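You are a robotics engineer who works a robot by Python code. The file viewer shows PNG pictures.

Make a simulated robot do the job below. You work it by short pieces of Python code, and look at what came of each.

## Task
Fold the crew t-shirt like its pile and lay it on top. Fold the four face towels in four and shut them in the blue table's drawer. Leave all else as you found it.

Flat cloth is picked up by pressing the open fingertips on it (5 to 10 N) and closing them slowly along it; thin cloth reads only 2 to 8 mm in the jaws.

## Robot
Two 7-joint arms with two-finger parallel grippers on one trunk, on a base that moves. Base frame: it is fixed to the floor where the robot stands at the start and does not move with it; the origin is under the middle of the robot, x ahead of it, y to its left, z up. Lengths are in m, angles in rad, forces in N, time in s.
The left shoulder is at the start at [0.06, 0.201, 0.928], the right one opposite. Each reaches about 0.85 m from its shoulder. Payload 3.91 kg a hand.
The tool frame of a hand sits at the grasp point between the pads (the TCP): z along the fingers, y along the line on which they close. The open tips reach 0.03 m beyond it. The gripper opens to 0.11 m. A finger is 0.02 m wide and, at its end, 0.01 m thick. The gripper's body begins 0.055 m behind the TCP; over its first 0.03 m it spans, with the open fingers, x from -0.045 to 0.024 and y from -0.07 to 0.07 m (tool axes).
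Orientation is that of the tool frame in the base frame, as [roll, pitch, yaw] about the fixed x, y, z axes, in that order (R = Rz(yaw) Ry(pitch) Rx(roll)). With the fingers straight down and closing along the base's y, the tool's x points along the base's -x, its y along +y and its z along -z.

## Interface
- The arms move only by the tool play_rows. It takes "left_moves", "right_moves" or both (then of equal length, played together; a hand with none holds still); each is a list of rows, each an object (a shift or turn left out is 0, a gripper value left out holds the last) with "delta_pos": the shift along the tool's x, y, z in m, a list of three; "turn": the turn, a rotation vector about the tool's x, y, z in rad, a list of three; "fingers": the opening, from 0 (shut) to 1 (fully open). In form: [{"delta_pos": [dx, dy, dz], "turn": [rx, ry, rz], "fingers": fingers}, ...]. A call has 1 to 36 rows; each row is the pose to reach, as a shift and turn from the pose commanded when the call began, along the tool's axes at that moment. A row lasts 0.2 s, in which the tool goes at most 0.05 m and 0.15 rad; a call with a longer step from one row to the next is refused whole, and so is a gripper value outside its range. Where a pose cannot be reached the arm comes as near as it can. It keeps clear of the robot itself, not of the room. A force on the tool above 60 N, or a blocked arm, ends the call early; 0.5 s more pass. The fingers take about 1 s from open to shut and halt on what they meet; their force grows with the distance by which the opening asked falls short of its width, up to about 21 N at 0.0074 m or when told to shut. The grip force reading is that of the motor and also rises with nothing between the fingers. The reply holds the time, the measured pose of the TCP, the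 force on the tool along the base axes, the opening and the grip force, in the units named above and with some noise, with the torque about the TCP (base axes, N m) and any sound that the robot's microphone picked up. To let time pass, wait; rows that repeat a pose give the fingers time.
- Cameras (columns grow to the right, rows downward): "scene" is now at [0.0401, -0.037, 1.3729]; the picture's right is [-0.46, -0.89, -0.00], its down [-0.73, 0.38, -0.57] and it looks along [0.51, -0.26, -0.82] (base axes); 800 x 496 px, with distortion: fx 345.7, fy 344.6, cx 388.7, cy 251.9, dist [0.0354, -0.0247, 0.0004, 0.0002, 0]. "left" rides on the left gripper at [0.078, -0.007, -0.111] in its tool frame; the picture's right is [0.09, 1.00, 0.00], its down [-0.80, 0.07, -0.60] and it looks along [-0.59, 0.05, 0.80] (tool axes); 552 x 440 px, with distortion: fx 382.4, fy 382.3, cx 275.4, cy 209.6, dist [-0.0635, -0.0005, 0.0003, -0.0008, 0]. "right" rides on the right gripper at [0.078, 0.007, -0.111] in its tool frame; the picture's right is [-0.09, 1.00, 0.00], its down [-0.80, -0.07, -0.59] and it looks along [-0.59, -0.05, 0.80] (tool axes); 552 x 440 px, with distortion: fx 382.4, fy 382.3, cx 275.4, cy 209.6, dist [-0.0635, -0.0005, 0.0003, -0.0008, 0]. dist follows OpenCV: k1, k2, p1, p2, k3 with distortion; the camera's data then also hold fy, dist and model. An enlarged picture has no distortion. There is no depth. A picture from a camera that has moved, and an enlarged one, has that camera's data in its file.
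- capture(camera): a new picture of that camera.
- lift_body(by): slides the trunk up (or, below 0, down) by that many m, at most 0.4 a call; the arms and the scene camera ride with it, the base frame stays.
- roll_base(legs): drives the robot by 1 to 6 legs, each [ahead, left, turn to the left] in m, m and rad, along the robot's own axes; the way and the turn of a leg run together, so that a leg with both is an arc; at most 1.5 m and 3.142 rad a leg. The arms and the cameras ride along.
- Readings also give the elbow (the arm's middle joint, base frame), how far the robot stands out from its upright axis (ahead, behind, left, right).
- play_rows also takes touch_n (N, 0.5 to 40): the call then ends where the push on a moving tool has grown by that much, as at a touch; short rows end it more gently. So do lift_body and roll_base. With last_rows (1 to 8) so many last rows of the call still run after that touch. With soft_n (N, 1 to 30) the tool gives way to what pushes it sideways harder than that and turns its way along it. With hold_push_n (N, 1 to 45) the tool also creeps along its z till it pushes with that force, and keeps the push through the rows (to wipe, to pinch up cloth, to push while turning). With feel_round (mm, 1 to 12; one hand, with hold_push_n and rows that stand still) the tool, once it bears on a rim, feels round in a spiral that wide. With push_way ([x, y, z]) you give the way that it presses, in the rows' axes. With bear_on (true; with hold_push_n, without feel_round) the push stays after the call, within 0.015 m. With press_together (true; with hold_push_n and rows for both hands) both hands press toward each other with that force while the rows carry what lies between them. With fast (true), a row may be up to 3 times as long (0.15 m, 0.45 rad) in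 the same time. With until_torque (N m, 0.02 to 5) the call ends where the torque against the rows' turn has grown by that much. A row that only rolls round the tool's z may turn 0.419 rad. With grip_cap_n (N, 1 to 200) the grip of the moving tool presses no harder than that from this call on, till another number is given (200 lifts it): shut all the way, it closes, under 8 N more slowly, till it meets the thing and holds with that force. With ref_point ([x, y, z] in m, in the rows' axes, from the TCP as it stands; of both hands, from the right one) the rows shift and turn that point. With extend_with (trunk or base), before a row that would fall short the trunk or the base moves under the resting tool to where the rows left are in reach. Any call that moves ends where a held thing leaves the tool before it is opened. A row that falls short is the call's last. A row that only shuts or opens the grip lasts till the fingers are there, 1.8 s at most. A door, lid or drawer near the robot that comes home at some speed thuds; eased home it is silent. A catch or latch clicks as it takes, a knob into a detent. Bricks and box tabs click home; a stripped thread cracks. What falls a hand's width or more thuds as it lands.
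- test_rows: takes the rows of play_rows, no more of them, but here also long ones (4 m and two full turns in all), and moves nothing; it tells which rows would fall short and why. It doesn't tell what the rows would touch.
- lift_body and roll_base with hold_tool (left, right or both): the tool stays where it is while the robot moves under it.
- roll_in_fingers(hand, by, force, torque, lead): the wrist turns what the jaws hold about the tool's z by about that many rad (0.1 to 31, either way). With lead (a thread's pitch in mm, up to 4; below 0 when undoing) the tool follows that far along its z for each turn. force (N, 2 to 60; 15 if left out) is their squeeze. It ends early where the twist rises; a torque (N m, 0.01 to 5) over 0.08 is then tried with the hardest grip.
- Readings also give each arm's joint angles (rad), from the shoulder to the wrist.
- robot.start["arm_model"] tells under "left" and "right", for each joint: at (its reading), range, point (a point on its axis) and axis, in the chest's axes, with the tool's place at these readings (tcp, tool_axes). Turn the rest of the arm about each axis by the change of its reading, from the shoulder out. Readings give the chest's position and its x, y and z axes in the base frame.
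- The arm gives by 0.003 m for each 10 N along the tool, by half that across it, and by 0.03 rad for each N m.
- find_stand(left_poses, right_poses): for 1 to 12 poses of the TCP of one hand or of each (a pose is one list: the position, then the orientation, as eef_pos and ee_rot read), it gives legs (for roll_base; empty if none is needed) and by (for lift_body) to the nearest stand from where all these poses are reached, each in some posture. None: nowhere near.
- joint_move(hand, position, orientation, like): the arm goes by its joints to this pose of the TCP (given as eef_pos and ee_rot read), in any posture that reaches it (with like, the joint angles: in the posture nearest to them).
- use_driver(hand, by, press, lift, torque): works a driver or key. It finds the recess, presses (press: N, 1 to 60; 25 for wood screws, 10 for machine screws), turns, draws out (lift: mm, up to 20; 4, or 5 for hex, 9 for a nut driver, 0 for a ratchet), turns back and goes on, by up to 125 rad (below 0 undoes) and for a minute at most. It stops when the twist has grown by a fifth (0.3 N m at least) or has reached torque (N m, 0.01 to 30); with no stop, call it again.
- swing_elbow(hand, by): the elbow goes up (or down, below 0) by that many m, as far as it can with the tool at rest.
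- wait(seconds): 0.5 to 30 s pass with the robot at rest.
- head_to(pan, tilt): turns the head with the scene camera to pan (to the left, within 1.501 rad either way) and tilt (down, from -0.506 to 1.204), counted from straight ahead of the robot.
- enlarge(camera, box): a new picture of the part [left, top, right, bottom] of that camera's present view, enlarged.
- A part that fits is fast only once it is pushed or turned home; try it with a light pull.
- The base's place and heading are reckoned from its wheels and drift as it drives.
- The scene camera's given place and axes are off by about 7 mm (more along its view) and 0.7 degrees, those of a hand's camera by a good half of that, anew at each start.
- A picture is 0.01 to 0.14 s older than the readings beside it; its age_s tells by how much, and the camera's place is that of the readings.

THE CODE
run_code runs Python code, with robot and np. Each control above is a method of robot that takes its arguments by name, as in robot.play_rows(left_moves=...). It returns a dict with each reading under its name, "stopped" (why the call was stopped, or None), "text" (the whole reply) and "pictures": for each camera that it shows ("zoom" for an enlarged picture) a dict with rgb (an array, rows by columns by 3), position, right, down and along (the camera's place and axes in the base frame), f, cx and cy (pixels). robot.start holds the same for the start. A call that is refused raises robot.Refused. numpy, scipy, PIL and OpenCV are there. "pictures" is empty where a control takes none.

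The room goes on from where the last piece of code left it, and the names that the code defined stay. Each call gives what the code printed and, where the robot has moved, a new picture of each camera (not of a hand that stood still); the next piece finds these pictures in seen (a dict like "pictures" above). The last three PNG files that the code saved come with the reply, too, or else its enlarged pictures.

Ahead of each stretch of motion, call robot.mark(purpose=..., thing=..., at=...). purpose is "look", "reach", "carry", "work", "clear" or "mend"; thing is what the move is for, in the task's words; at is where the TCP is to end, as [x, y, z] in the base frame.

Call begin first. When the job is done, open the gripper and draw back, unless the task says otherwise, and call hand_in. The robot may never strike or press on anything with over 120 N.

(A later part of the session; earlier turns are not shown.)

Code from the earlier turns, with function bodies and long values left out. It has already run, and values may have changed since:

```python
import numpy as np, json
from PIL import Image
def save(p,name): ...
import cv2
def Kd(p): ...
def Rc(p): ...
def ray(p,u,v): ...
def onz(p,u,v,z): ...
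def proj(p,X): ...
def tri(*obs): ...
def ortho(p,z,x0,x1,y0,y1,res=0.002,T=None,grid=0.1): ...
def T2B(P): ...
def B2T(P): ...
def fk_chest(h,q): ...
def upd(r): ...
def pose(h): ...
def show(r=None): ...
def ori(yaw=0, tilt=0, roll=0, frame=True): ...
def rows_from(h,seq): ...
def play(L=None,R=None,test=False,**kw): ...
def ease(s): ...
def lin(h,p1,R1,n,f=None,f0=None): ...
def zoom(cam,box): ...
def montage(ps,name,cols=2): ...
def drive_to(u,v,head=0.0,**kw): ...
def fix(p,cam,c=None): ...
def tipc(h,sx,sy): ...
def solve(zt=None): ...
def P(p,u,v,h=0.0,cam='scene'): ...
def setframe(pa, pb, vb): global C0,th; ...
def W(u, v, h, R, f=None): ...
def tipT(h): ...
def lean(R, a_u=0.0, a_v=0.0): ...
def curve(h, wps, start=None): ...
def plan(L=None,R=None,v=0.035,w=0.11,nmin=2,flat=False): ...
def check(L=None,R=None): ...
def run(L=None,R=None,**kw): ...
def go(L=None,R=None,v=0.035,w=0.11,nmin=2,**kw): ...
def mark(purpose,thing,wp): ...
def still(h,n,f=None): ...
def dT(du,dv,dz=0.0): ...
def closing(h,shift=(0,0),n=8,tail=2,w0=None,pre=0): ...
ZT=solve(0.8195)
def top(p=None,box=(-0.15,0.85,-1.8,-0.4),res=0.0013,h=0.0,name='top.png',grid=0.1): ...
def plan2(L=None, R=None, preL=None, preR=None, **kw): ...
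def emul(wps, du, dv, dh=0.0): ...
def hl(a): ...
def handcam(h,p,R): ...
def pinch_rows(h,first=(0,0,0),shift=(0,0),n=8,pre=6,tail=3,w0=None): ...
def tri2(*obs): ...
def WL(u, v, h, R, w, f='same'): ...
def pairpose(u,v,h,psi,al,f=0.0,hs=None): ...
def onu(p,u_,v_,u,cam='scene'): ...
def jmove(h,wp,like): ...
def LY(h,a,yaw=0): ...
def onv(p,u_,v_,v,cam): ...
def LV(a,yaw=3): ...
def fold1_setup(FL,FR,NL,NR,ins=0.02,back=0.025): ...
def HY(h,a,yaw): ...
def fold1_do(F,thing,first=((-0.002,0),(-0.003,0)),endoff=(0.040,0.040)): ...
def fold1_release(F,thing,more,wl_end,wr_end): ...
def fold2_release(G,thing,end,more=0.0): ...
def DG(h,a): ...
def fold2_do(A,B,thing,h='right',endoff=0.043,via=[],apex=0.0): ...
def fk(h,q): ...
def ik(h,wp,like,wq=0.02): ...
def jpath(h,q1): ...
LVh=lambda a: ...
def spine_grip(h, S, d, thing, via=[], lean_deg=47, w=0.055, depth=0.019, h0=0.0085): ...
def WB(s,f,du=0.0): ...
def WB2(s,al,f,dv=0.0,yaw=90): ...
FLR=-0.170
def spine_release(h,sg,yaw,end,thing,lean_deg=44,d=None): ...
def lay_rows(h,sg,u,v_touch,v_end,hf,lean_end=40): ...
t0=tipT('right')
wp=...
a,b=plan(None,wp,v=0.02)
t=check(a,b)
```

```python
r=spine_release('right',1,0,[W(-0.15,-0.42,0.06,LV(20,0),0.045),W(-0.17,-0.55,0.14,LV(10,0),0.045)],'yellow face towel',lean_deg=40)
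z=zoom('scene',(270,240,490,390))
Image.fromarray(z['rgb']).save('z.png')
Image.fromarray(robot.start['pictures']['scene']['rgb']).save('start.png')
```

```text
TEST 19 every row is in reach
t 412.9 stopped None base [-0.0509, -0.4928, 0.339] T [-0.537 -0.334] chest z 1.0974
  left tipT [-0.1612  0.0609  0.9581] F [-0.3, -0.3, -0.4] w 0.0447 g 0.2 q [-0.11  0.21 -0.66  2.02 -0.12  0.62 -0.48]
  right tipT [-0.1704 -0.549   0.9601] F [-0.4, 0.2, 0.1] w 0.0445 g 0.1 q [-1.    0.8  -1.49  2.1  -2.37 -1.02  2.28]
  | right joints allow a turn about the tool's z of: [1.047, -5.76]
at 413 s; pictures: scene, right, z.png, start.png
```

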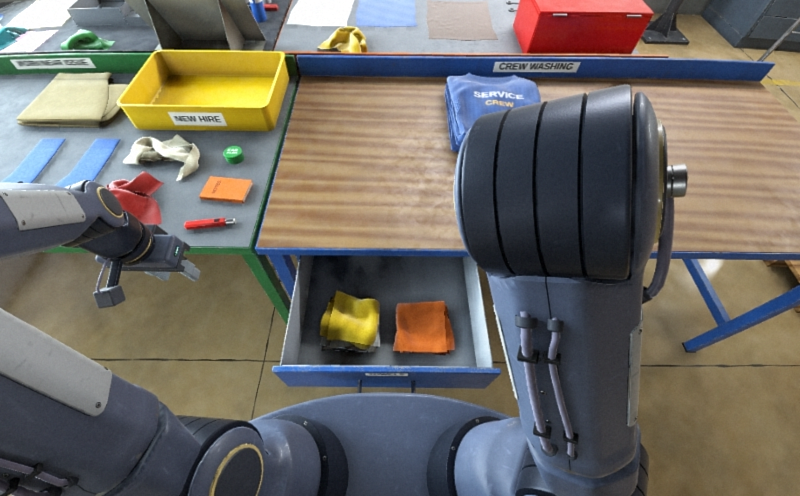

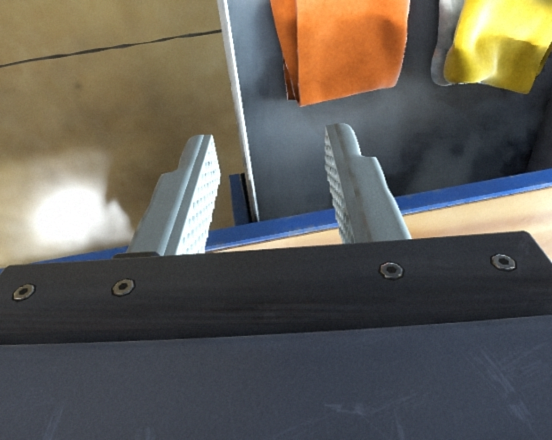

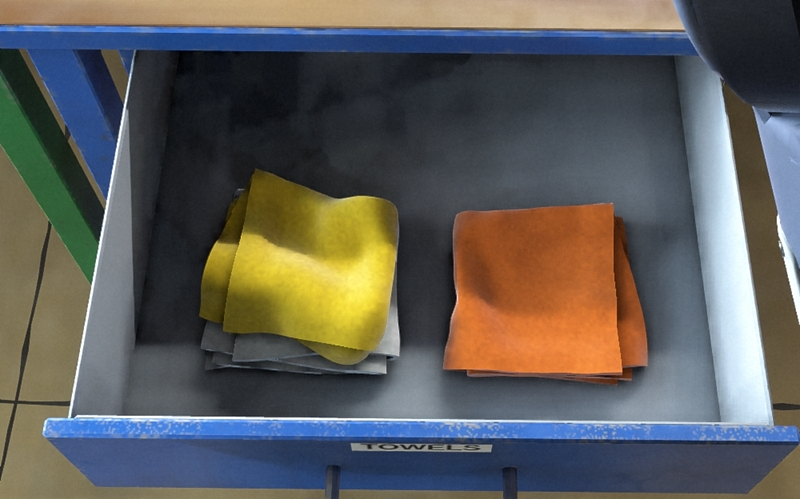

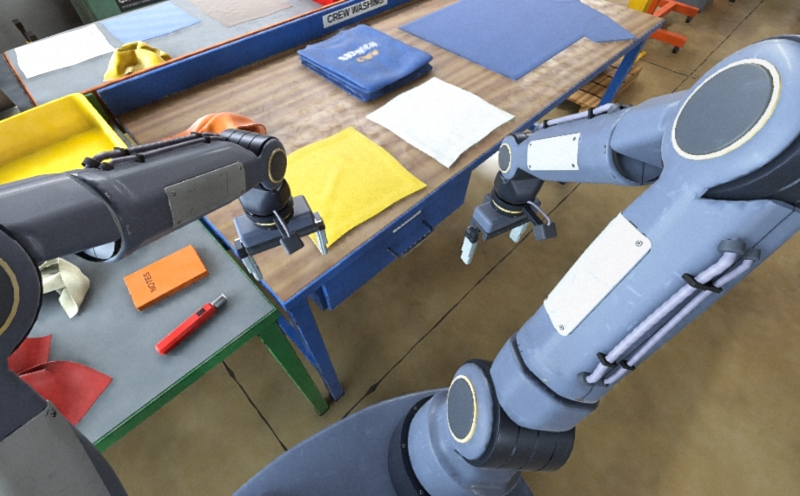

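```python
zs=[zoom('scene',b) for b in [(100,120,233,203),(70,160,203,243),(280,0,413,83),(385,0,518,83)]]
montage(zs,'m1.png',2)
zs=[zoom('scene',b) for b in [(310,280,443,363),(0,0,133,83)]]
montage(zs,'m2.png',2)
```

```text
at 413 s; pictures: m1.png, m2.png
```

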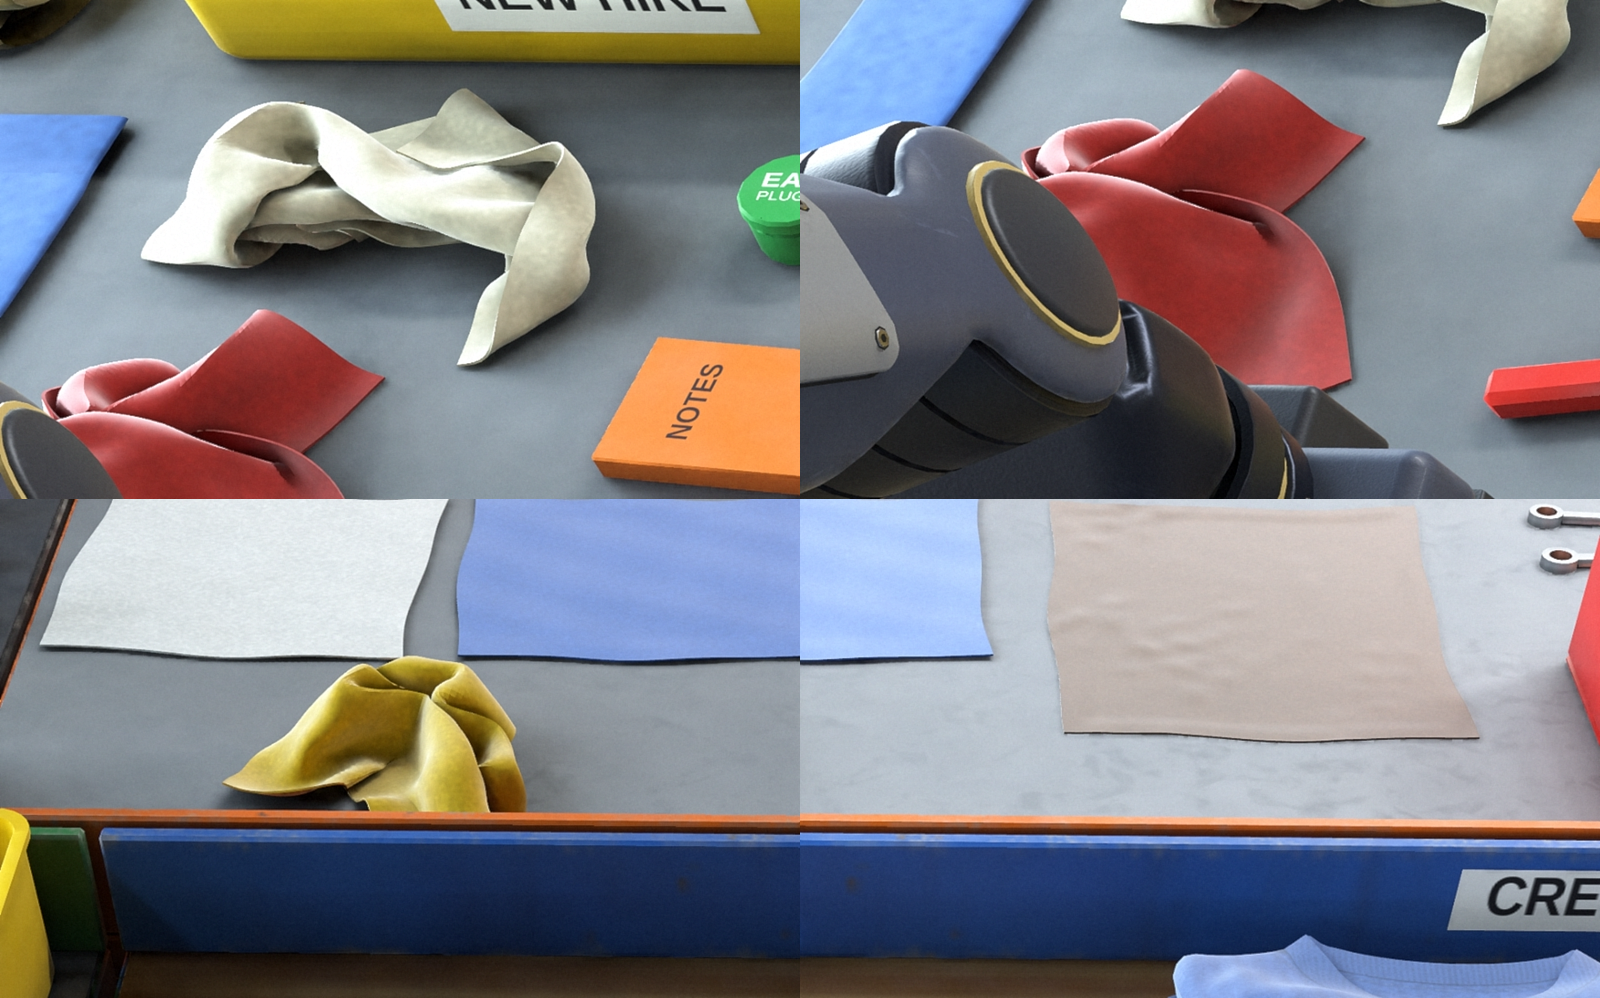

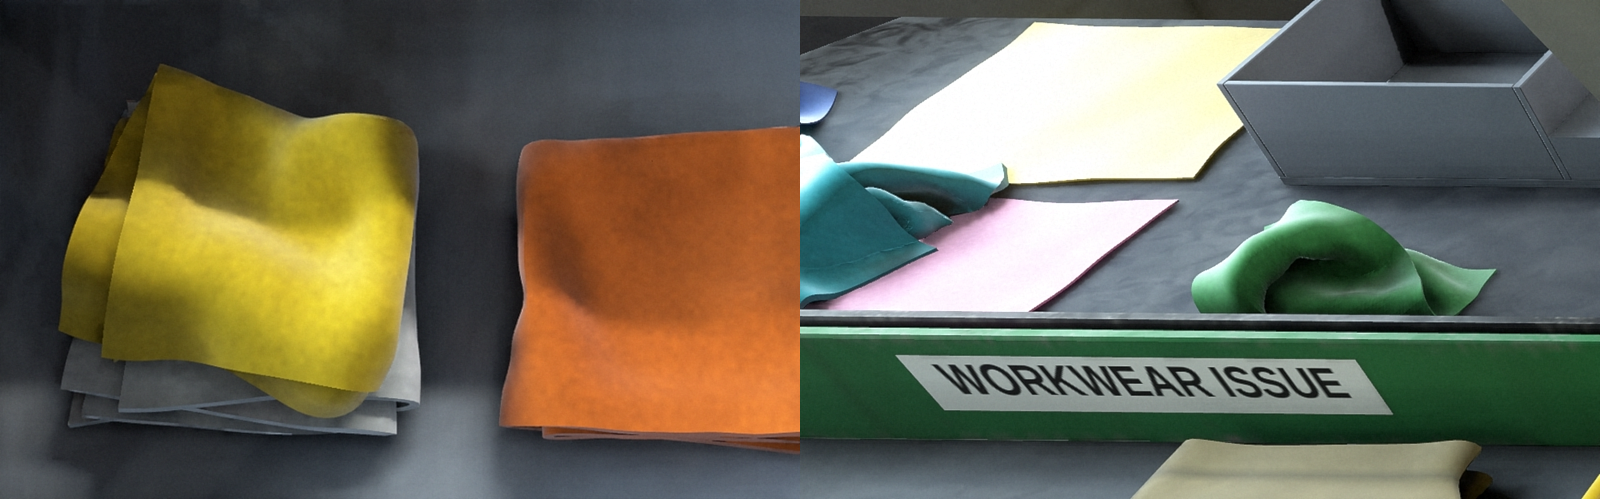

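```python
import os,glob
print(os.getcwd())
fs=sorted(glob.glob('*'),key=os.path.getmtime); print(len(fs)); print(fs)
for k,v in list(globals().items()):
    if isinstance(v,dict) and 'rgb' in v: print(k,v['rgb'].shape,np.round(B2T(v['position'])[0],2),round(v['f']))
    elif isinstance(v,list) and v and isinstance(v[0],dict) and 'rgb' in v[0]: print('list',k,len(v))
```

```text
/workdir/runs/start0
14
['now.json', 'printed.txt', 'a.png', 'm3.png', 'o1.png', 'o2.png', 'm.png', 's.png', 'top.png', 'z.png', 'start.png', 'm1.png', 'pics', 'm2.png']
c (496, 800, 3) [-0.3   0.1   1.36] 346
p (496, 800, 3) [-0.49 -0.33  1.54] 346
z1 (499, 800, 3) [-0.17 -0.67  1.54] 1917
z2 (443, 552, 3) [ 0.24 -0.5   0.95] 480
z3 (443, 552, 3) [ 0.24 -0.7   0.96] 480
z (499, 800, 3) [-0.49 -0.33  1.54] 1153
list Z 4
list ZH 4
list ZS 4
cam (440, 552, 3) [-0.1  -1.52  0.99] 382
sl (440, 552, 3) [-0.22 -0.35  1.  ] 382
sr (440, 552, 3) [-0.21 -0.75  1.04] 382
sc (496, 800, 3) [-0.49 -0.33  1.54] 346
zp (499, 800, 3) [-0.18 -1.18  1.54] 1330
zh (499, 800, 3) [-0.18 -1.18  1.54] 964
zy (499, 800, 3) [-0.29 -0.27  1.54] 1917
zo (443, 552, 3) [ 0.23 -0.15  0.99] 458
list zs 2
zl (443, 552, 3) [-0.32  0.04  1.16] 1025
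zr (443, 552, 3) [-0.42 -0.68  1.04] 612
zd (499, 800, 3) [-0.69 -0.26  1.54] 1149
zc (499, 800, 3) [-0.69 -0.26  1.54] 2075
ze (499, 800, 3) [-0.69 -0.26  1.54] 1364
list Zb 4
at 413 s; pictures: none, as the robot has not moved
```

```python
fs=sorted(glob.glob('pics/*'),key=os.path.getmtime); print(len(fs)); print([os.path.basename(f) for f in fs])
```

```text
left.png', '323_scene.json', '366_right.png', '145_scene.png', '279_scene.png', '405_left.json', '171_left.json', '368_left.json', '218_scene.png', '034_zoom.json', '312_zoom.json', '097_zoom.json', '073_left.json', '008_zoom.json', '108_right.png', '113_right.png', '103_scene.png', '009_zoom.png', '160_left.json', '394_scene.json', '126_scene.json', '304_scene.json', '030_zoom.json', '236_scene.json', '125_scene.png', '131_right.json', '244_zoom.json', '047_zoom.json', '165_zoom.png', '105_scene.json', '207_right.png', '253_scene.json', '196_right.png', '231_scene.png', '218_right.json', '333_scene.json', '016_scene.json', '286_left.png', '073_right.png', '200_scene.json', '131_left.json', '245_zoom.png', '286_left.json', '027_zoom.json', '267_scene.png', '105_right.json', '192_scene.json', '118_zoom.png', '160_scene.png', '249_scene.png', '044_zoom.json', '014_scene.png', '313_left.json', '244_zoom.png', '025_zoom.json', '312_zoom.png', '271_scene.json', '000_right.png', '223_zoom.png', '171_left.png', '023_left.json', '150_right.json', '033_zoom.json', '377_right.json', '338_scene.json', '333_scene.png', '046_zoom.json', '180_scene.json', '223_zoom.json', '299_right.png', '326_zoom.json', '131_right.png', '026_zoom.json', '155_zoom.json', '267_scene.json', '364_zoom.json', '145_left.png', '254_scene.json', '121_zoom.png', '035_zoom.png', '192_right.png', '210_scene.json', '017_scene.png', '156_right.png', '073_left.png',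 '195_scene.json', '169_right.png', '053_left.png', '146_zoom.json', '127_zoom.png', '250_left.png', '127_zoom.json', '289_scene.json', '289_scene.png', '175_left.png', '098_zoom.png', '117_left.json', '330_left.png', '063_right.json', '313_right.json', '276_right.png', '297_scene.png', '397_left.json', '169_right.json', '108_scene.png', '259_left.json', '347_zoom.png', '027_zoom.png', '086_scene.json', '017_left.png', '023_left.png', '410_zoom.json', '001_left.png', '333_right.json', '293_scene.json', '116_scene.png', '120_zoom.json', '335_left.json', '171_scene.png', '368_left.png', '042_zoom.png', '374_right.json', '117_scene.json', '105_left.png', '035_zoom.json', '307_scene.png', '177_zoom.json', '108_left.png', '141_left.png', '032_zoom.json', '105_scene.png', '038_scene.png', '282_right.json', '049_zoom.json', '085_right.png', '276_right.json', '070_scene.json', '322_zoom.png', '250_left.json', '411_zoom.png', '218_right.png', '047_zoom.png', '184_right.json', '060_right.png', '211_scene.json', '308_left.json', '330_right.json', '195_scene.png', '211_right.png', '085_left.png', '103_right.json', '335_right.png', '191_scene.png', '023_scene.json', '409_zoom.png', '338_right.json', '290_scene.png', '070_scene.png', '282_left.json', '250_right.json', '360_scene.json', '160_right.png', '407_zoom.json', '254_left.json', '006_scene.json', '249_scene.json', '043_zoom.png', '090_left.json', '079_scene.json', '243_right.png', '067_right.png', '350_left.png', '089_scene.png', '149_left.png', '304_left.json', '169_left.png', '321_scene.json', '317_scene.json', '389_right.png', '308_right.png', '113_left.json', '090_scene.json', '066_scene.json', '053_left.json', '126_right.json', '116_scene.json', '207_right.json', '096_zoom.json', '184_right.png', '120_zoom.png', '093_scene.png',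 '196_left.json', '180_left.png', '086_scene.png', '053_right.json', '085_right.json', '141_scene.json', '333_left.json', '095_zoom.json', '317_right.png', '001_left.json', '405_right.json', '014_right.png', '144_scene.png', '128_zoom.png', '311_scene.png', '045_zoom.json', '286_scene.png', '192_left.png', '227_zoom.png', '175_left.json', '342_right.json', '076_scene.png', '032_zoom.png', '037_scene.json', '164_left.json', '055_left.json', '192_right.json', '183_scene.json', '007_left.png', '048_zoom.png', '374_scene.png', '042_zoom.json', '058_scene.json', '286_right.png', '041_zoom.png', '098_zoom.json', '192_left.json', '100_right.json', '389_left.png', '290_left.png', '401_right.json', '338_left.json', '279_right.json', '094_left.png', '276_scene.png', '147_zoom.json', '382_scene.png', '405_right.png', '279_left.png', '055_scene.png', '007_scene.json', '335_right.json', '365_zoom.json', '154_zoom.png', '311_scene.json', '330_right.png', '007_right.png', '276_scene.json', '211_scene.png', '176_zoom.png', '029_zoom.json', '405_left.png', '217_scene.png', '058_scene.png', '137_zoom.png', '218_left.json', '046_zoom.png', '382_scene.json', '014_left.json', '141_scene.png', '067_scene.json', '078_zoom.png', '231_left.json', '282_left.png', '180_scene.png', '228_left.png', '394_left.png', '330_left.json', '274_scene.png', '343_zoom.png', '030_zoom.png', '138_zoom.png', '222_scene.png', '017_right.json', '357_zoom.png', '156_scene.png', '322_zoom.json', '382_left.json', '136_left.png', '072_zoom.json', '405_scene.png', '304_right.json', '191_scene.json', '153_zoom.png', '187_scene.json', '155_zoom.png', '356_zoom.png', '259_right.png', '049_zoom.png', '175_right.json', '077_zoom.png', '164_right.json', '337_zoom.json', '089_scene.json', '082_right.json', '200_left.json', '345_zoom.json',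 '203_left.json', '095_zoom.png', '023_right.json', '038_left.json', '222_scene.json', '270_scene.png', '350_scene.json', '346_zoom.png', '323_left.png', '401_right.png', '085_scene.png', '207_left.json', '253_scene.png', '136_right.json', '073_right.json', '066_scene.png', '126_left.png', '236_scene.png', '410_zoom.png', '145_left.json', '308_scene.png', '355_right.png', '211_left.png', '073_scene.png', '317_left.png', '221_scene.json', '039_zoom.png', '200_left.png', '118_zoom.json', '271_right.json', '218_scene.json', '082_left.png', '171_right.png', '387_right.png', '355_left.png', '055_right.png', '355_left.json', '324_zoom.json', '199_scene.json', '338_right.png', '038_scene.json', '350_scene.png', '060_right.json', '004_zoom.json', '077_zoom.json', '350_left.json', '299_left.png', '222_right.png', '171_scene.json', '323_scene.png', '141_left.json', '055_right.json', '387_left.json', '409_zoom.json', '228_right.json', '364_zoom.png', '119_zoom.png', '163_scene.png', '236_right.png', '184_scene.json', '012_scene.png', '355_right.json', '117_right.png', '274_scene.json', '276_left.png', '377_right.png', '207_scene.png', '243_left.json', '344_zoom.png', '024_zoom.png', '010_zoom.png', '082_left.json', '175_scene.png', '267_right.png', '090_right.json', '394_right.png', '397_scene.png', '038_left.png', '323_right.png', '360_left.json', '013_zoom.png', '366_right.json', '217_scene.json', '025_zoom.png', '335_scene.png', '239_left.json', '055_scene.json', '063_scene.json', '308_left.png', '196_scene.png', '279_right.png', '003_zoom.png', '203_scene.png', '345_zoom.png', '072_zoom.png', '338_scene.png', '028_zoom.png', '294_scene.json', '113_right.json', '350_right.png', '009_zoom.json', '203_right.png', '227_zoom.json', '308_right.json', '286_scene.json', '366_left.json',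 '160_right.json', '136_left.json', '038_right.json', '330_scene.json', '401_left.json', '228_scene.png', '034_zoom.png', '133_left.png', '002_zoom.png', '067_left.json', '028_zoom.json', '222_left.json', '294_left.png', '079_right.json', '149_left.json', '126_scene.png', '125_scene.json', '324_zoom.png', '156_left.png', '406_zoom.png', '228_scene.json', '136_scene.png', '243_scene.json', '067_right.json', '279_scene.json', '298_zoom.png', '235_scene.json', '140_scene.json', '026_zoom.png', '156_scene.json', '133_right.png', '171_right.json', '397_scene.json', '146_zoom.png', '360_scene.png', '187_right.png', '286_right.json', '341_zoom.png', '397_left.png', '317_scene.png', '001_scene.json', '259_left.png', '259_scene.json', '094_left.json', '275_zoom.json', '374_left.png', '060_left.png', '404_zoom.json', '377_scene.png', '000_right.json', '203_left.png', '382_right.json', '126_right.png', '313_right.png', '257_scene.json', '374_right.png', '082_scene.json', '012_scene.json', '267_left.json', '363_scene.json', '346_zoom.json', '279_left.json', '031_zoom.png', '389_scene.png', '085_scene.json', '017_right.png']
at 413 s; pictures: none, as the robot has not moved
```

```python
def sheet(names,name,cols=5,w=400):
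    ims=[]
    for f in names:
        im=np.array(Image.open(f).convert('RGB')); s=w/im.shape[1]; im=cv2.resize(im,None,fx=s,fy=s,interpolation=cv2.INTER_AREA); im=np.ascontiguousarray(im[:260])
        cv2.putText(im,os.path.basename(f)[:-4],(3,16),0,0.55,(255,0,255),2); ims.append(im)
    montage(ims,name,cols)
al=sorted(glob.glob('pics/*.png'))
zz=[f for f in al if 'zoom' in f]
print(len(zz))
sheet(zz[:30],'m1.png'); 
sc_=[f for f in al if 'scene' in f]
sheet(sc_[:20],'m2.png')
sheet(zz[-35:],'m3.png')
```

```text
94
at 413 s; pictures: m1.png, m2.png, m3.png
```

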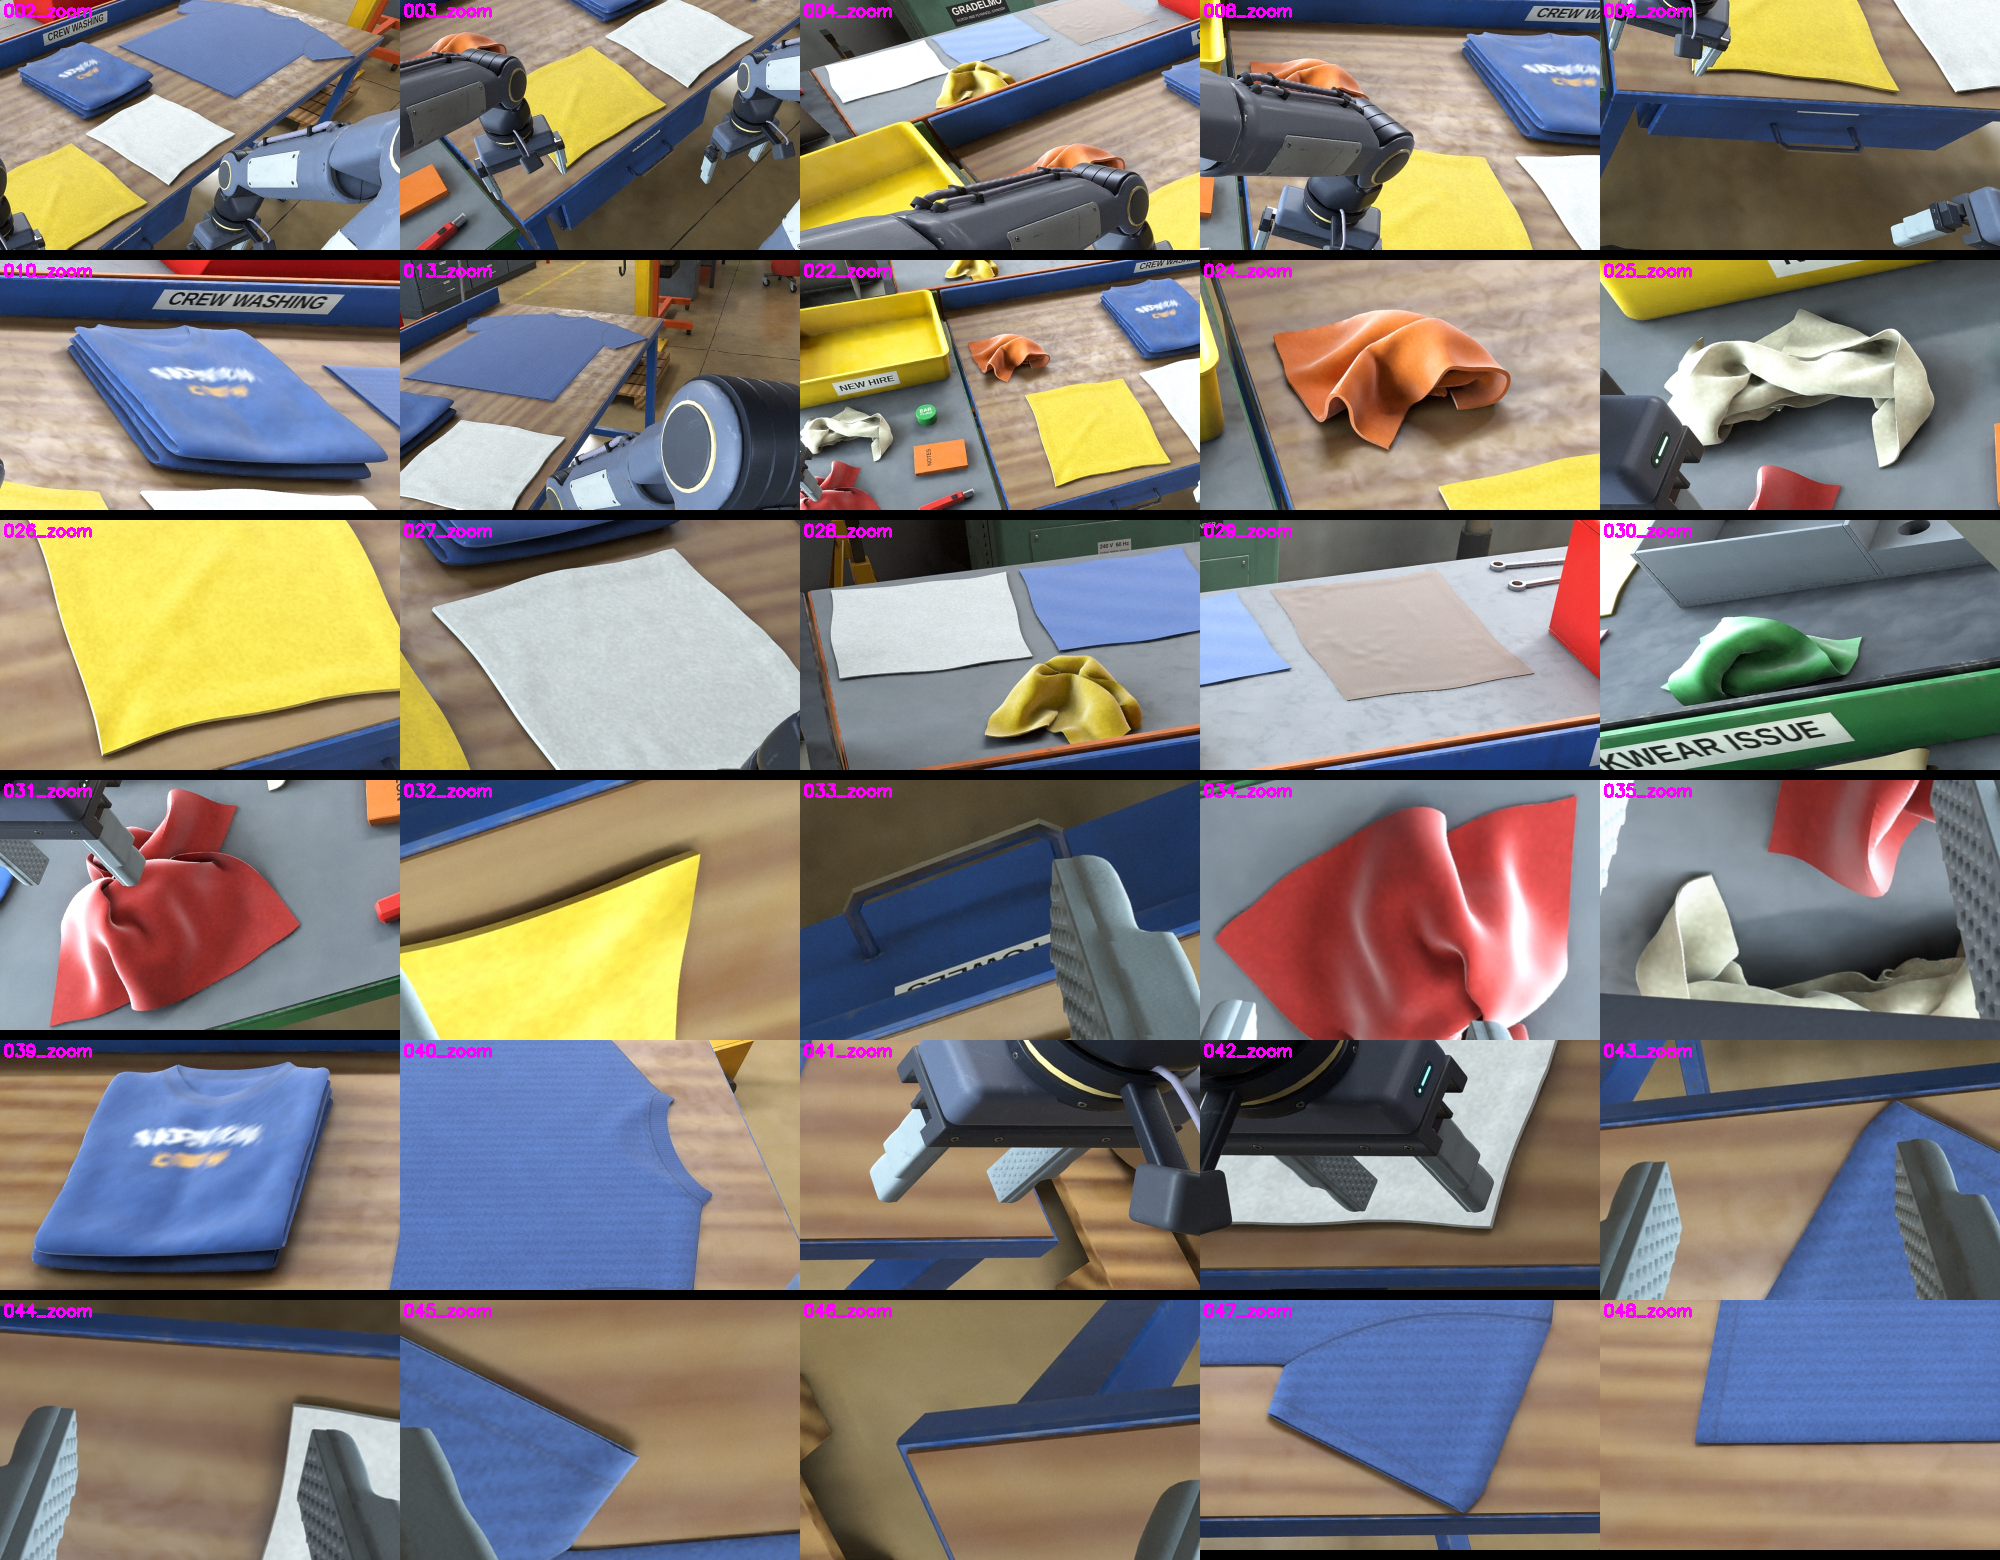

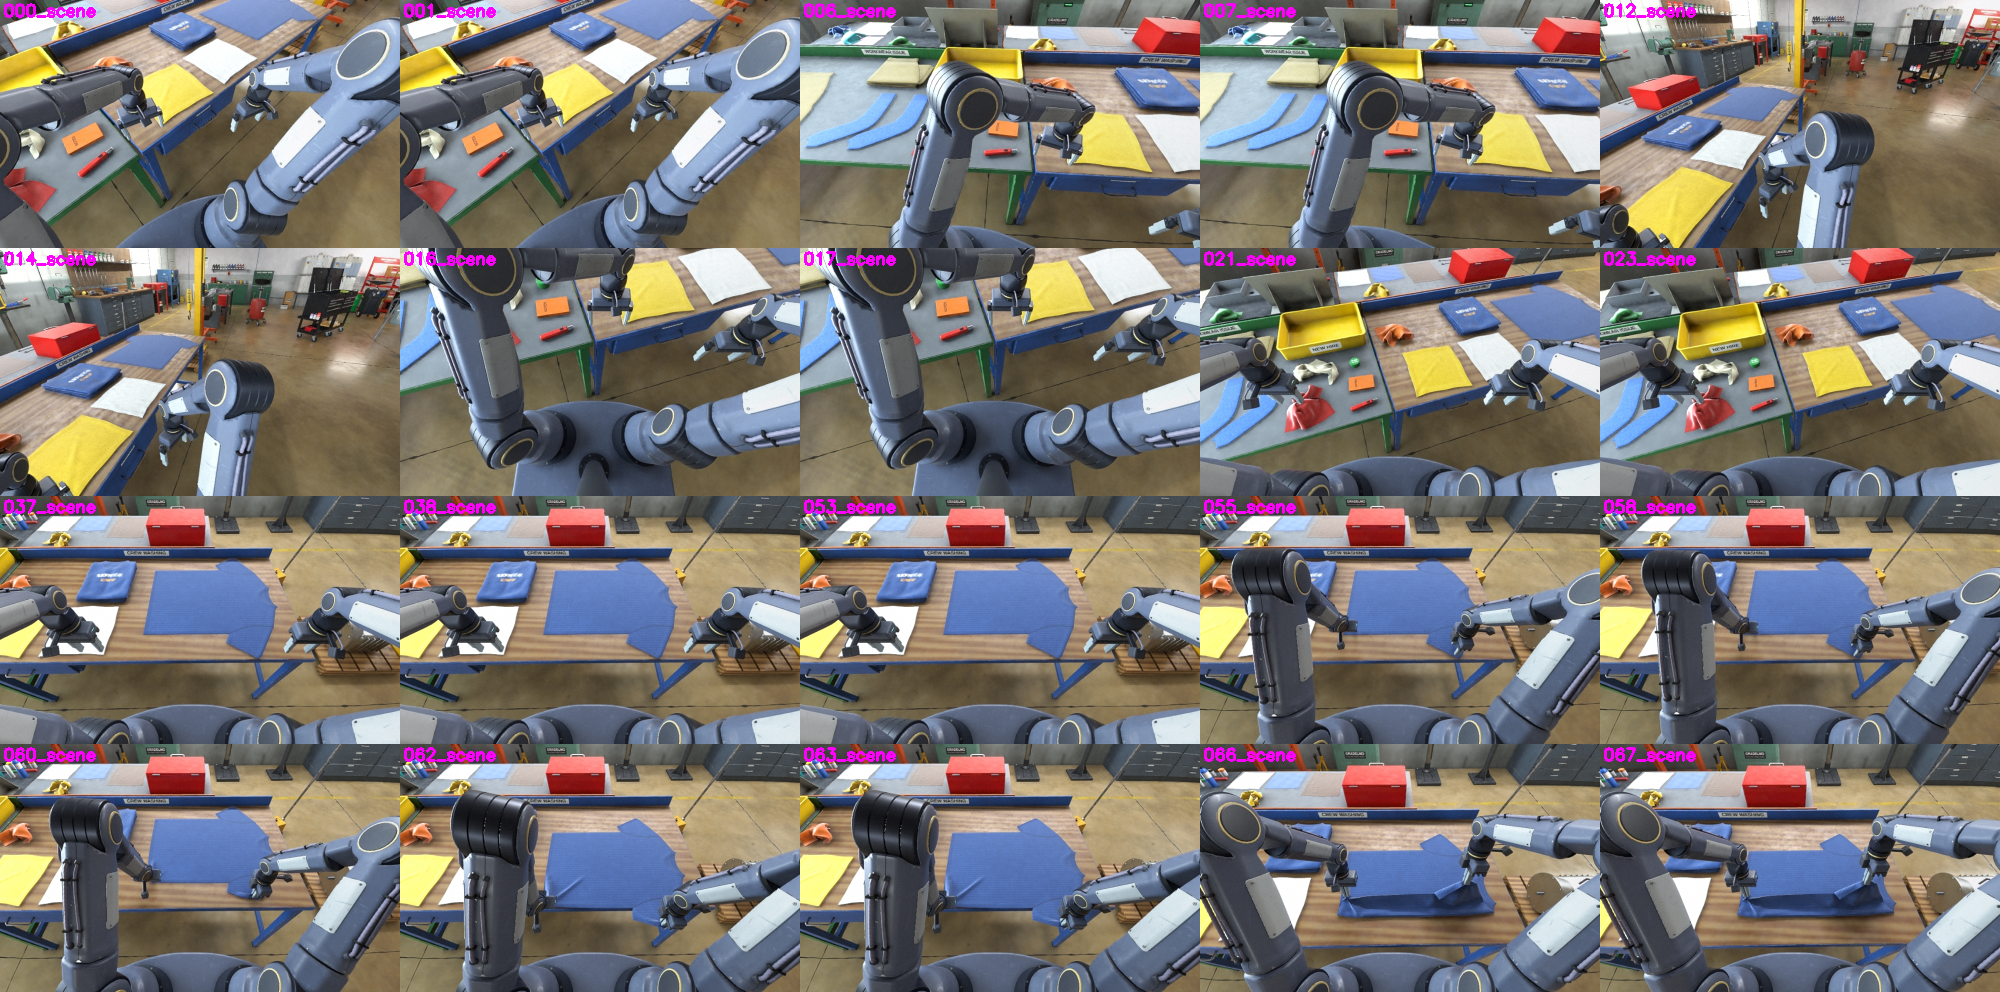

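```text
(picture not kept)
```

View /workdir/runs/start0/pics/027_zoom.png

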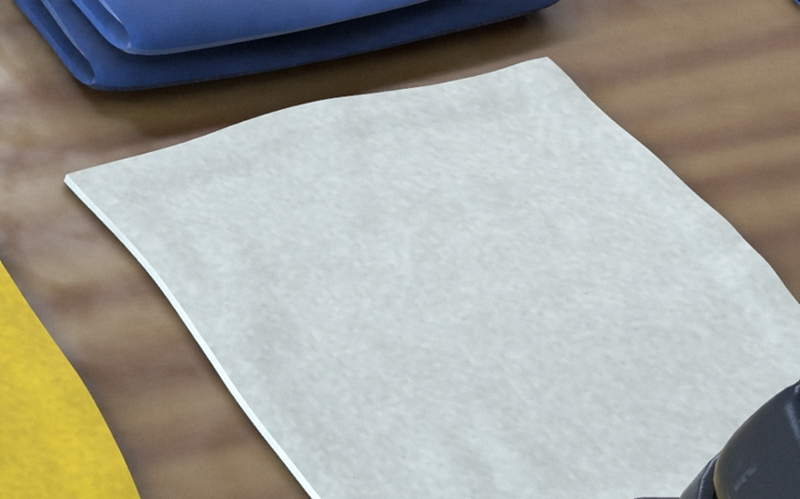

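View /workdir/runs/start0/pics/028_zoom.png

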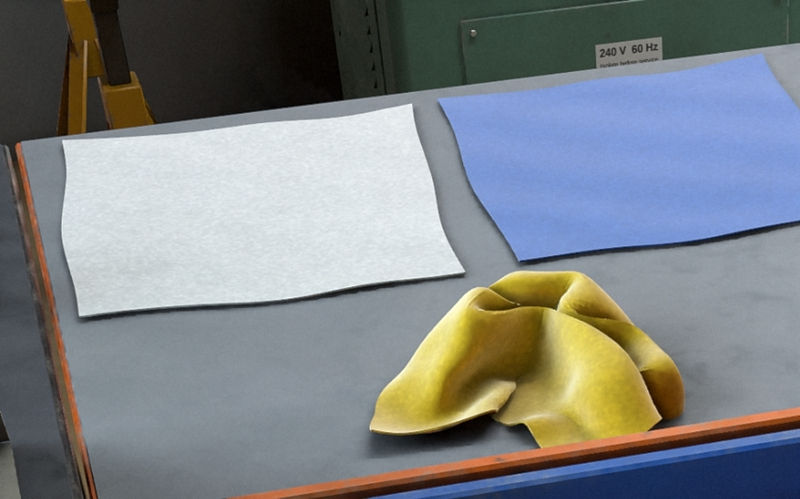

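View /workdir/runs/start0/pics/024_zoom.png

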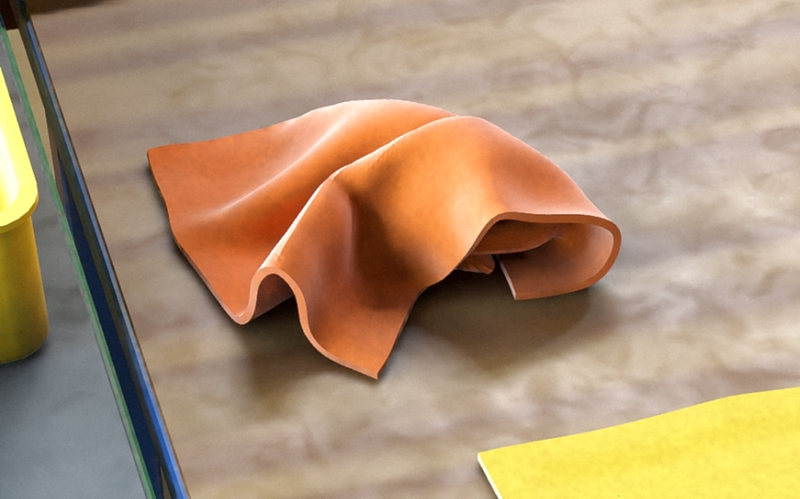

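View /workdir/runs/start0/pics/014_scene.png

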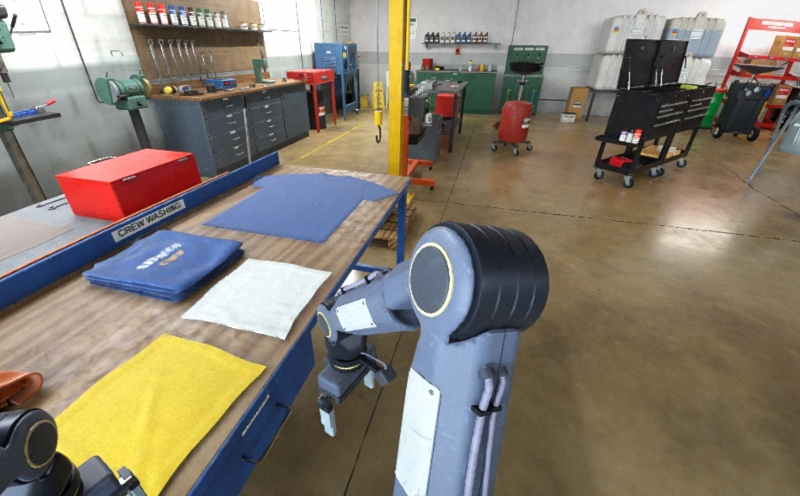

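View /workdir/runs/start0/pics/038_scene.png

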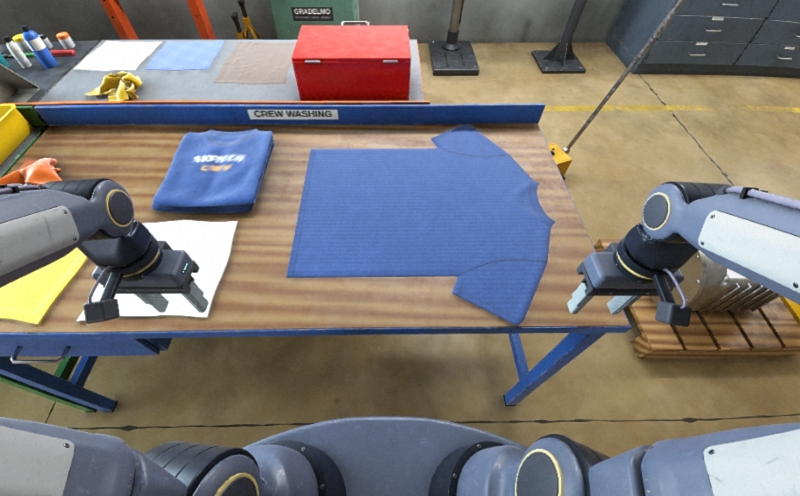

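```python
g=T2B([-0.63,-0.55,ZT+0.17])[0]
robot.mark(purpose='look',thing='fourth face towel',at=[float(x) for x in g])
r=drive_to(-1.0,-0.33); 
r=upd(robot.head_to(pan=0.0,tilt=0.62)); show(r)
z=zoom('scene',(300,230,480,345))
```

```text
legs [[-0.463  0.005 -0.003]]
t 416.8 stopped None base [-0.4943, -0.6408, 0.338] T [-1.004 -0.327] chest z 1.0974
  left tipT [-0.6264  0.0636  0.9581] F [0.0, -0.1, -0.6] w 0.0447 g 0.0 q [-0.11  0.21 -0.66  2.02 -0.12  0.62 -0.48]
  right tipT [-0.6371 -0.5467  0.9597] F [-0.6, -0.1, -0.1] w 0.0445 g 0.0 q [-1.    0.8  -1.49  2.1  -2.37 -1.02  2.28]
at 417 s; pictures: scene, right, left, 414_zoom.png
```

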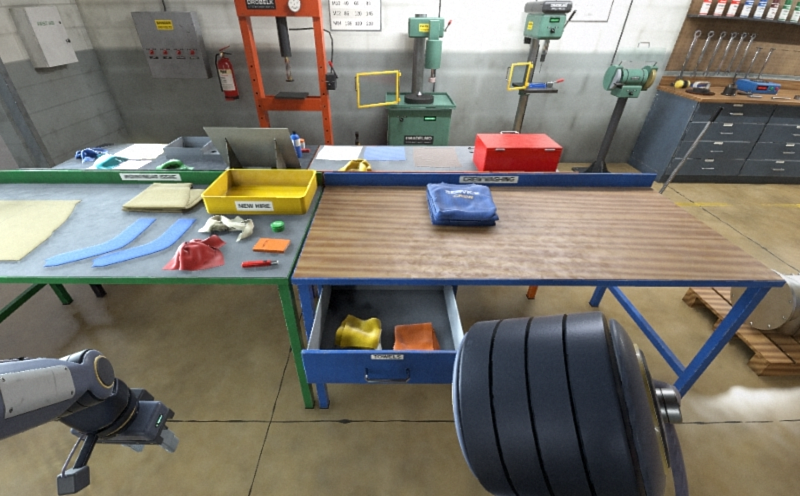

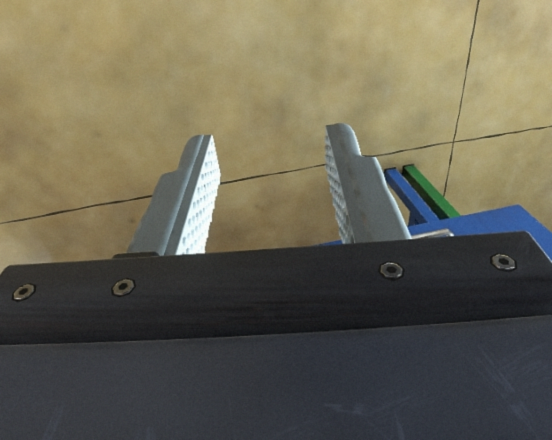

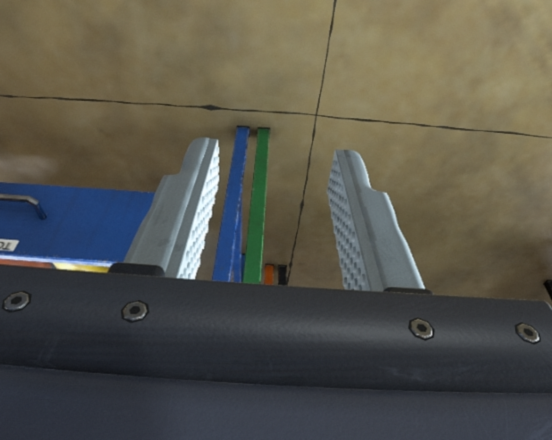

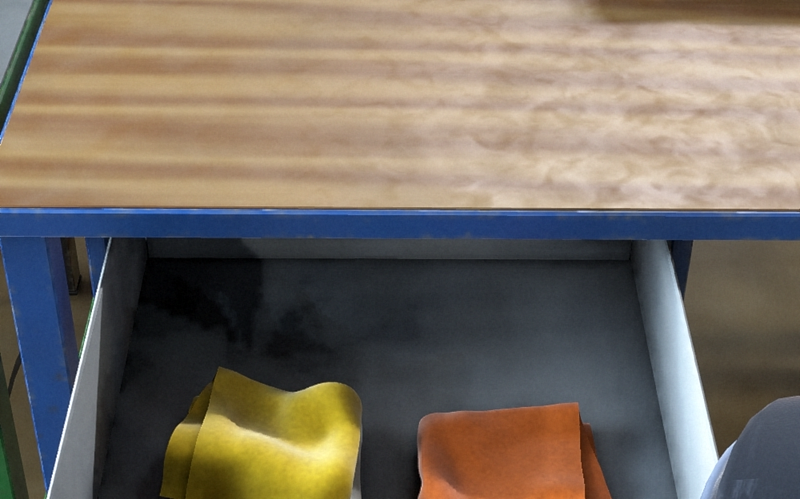

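```python
zs=[zoom('scene',b) for b in [(30,110,163,193),(130,110,263,193),(230,110,363,193),(330,110,463,193)]]
montage(zs,'m1.png',2)
zs=[zoom('scene',b) for b in [(0,160,200,285),(110,150,310,275),(0,270,300,456),(450,270,750,456)]]
montage(zs,'m2.png',2)
```

```text
at 417 s; pictures: m1.png, m2.png
```

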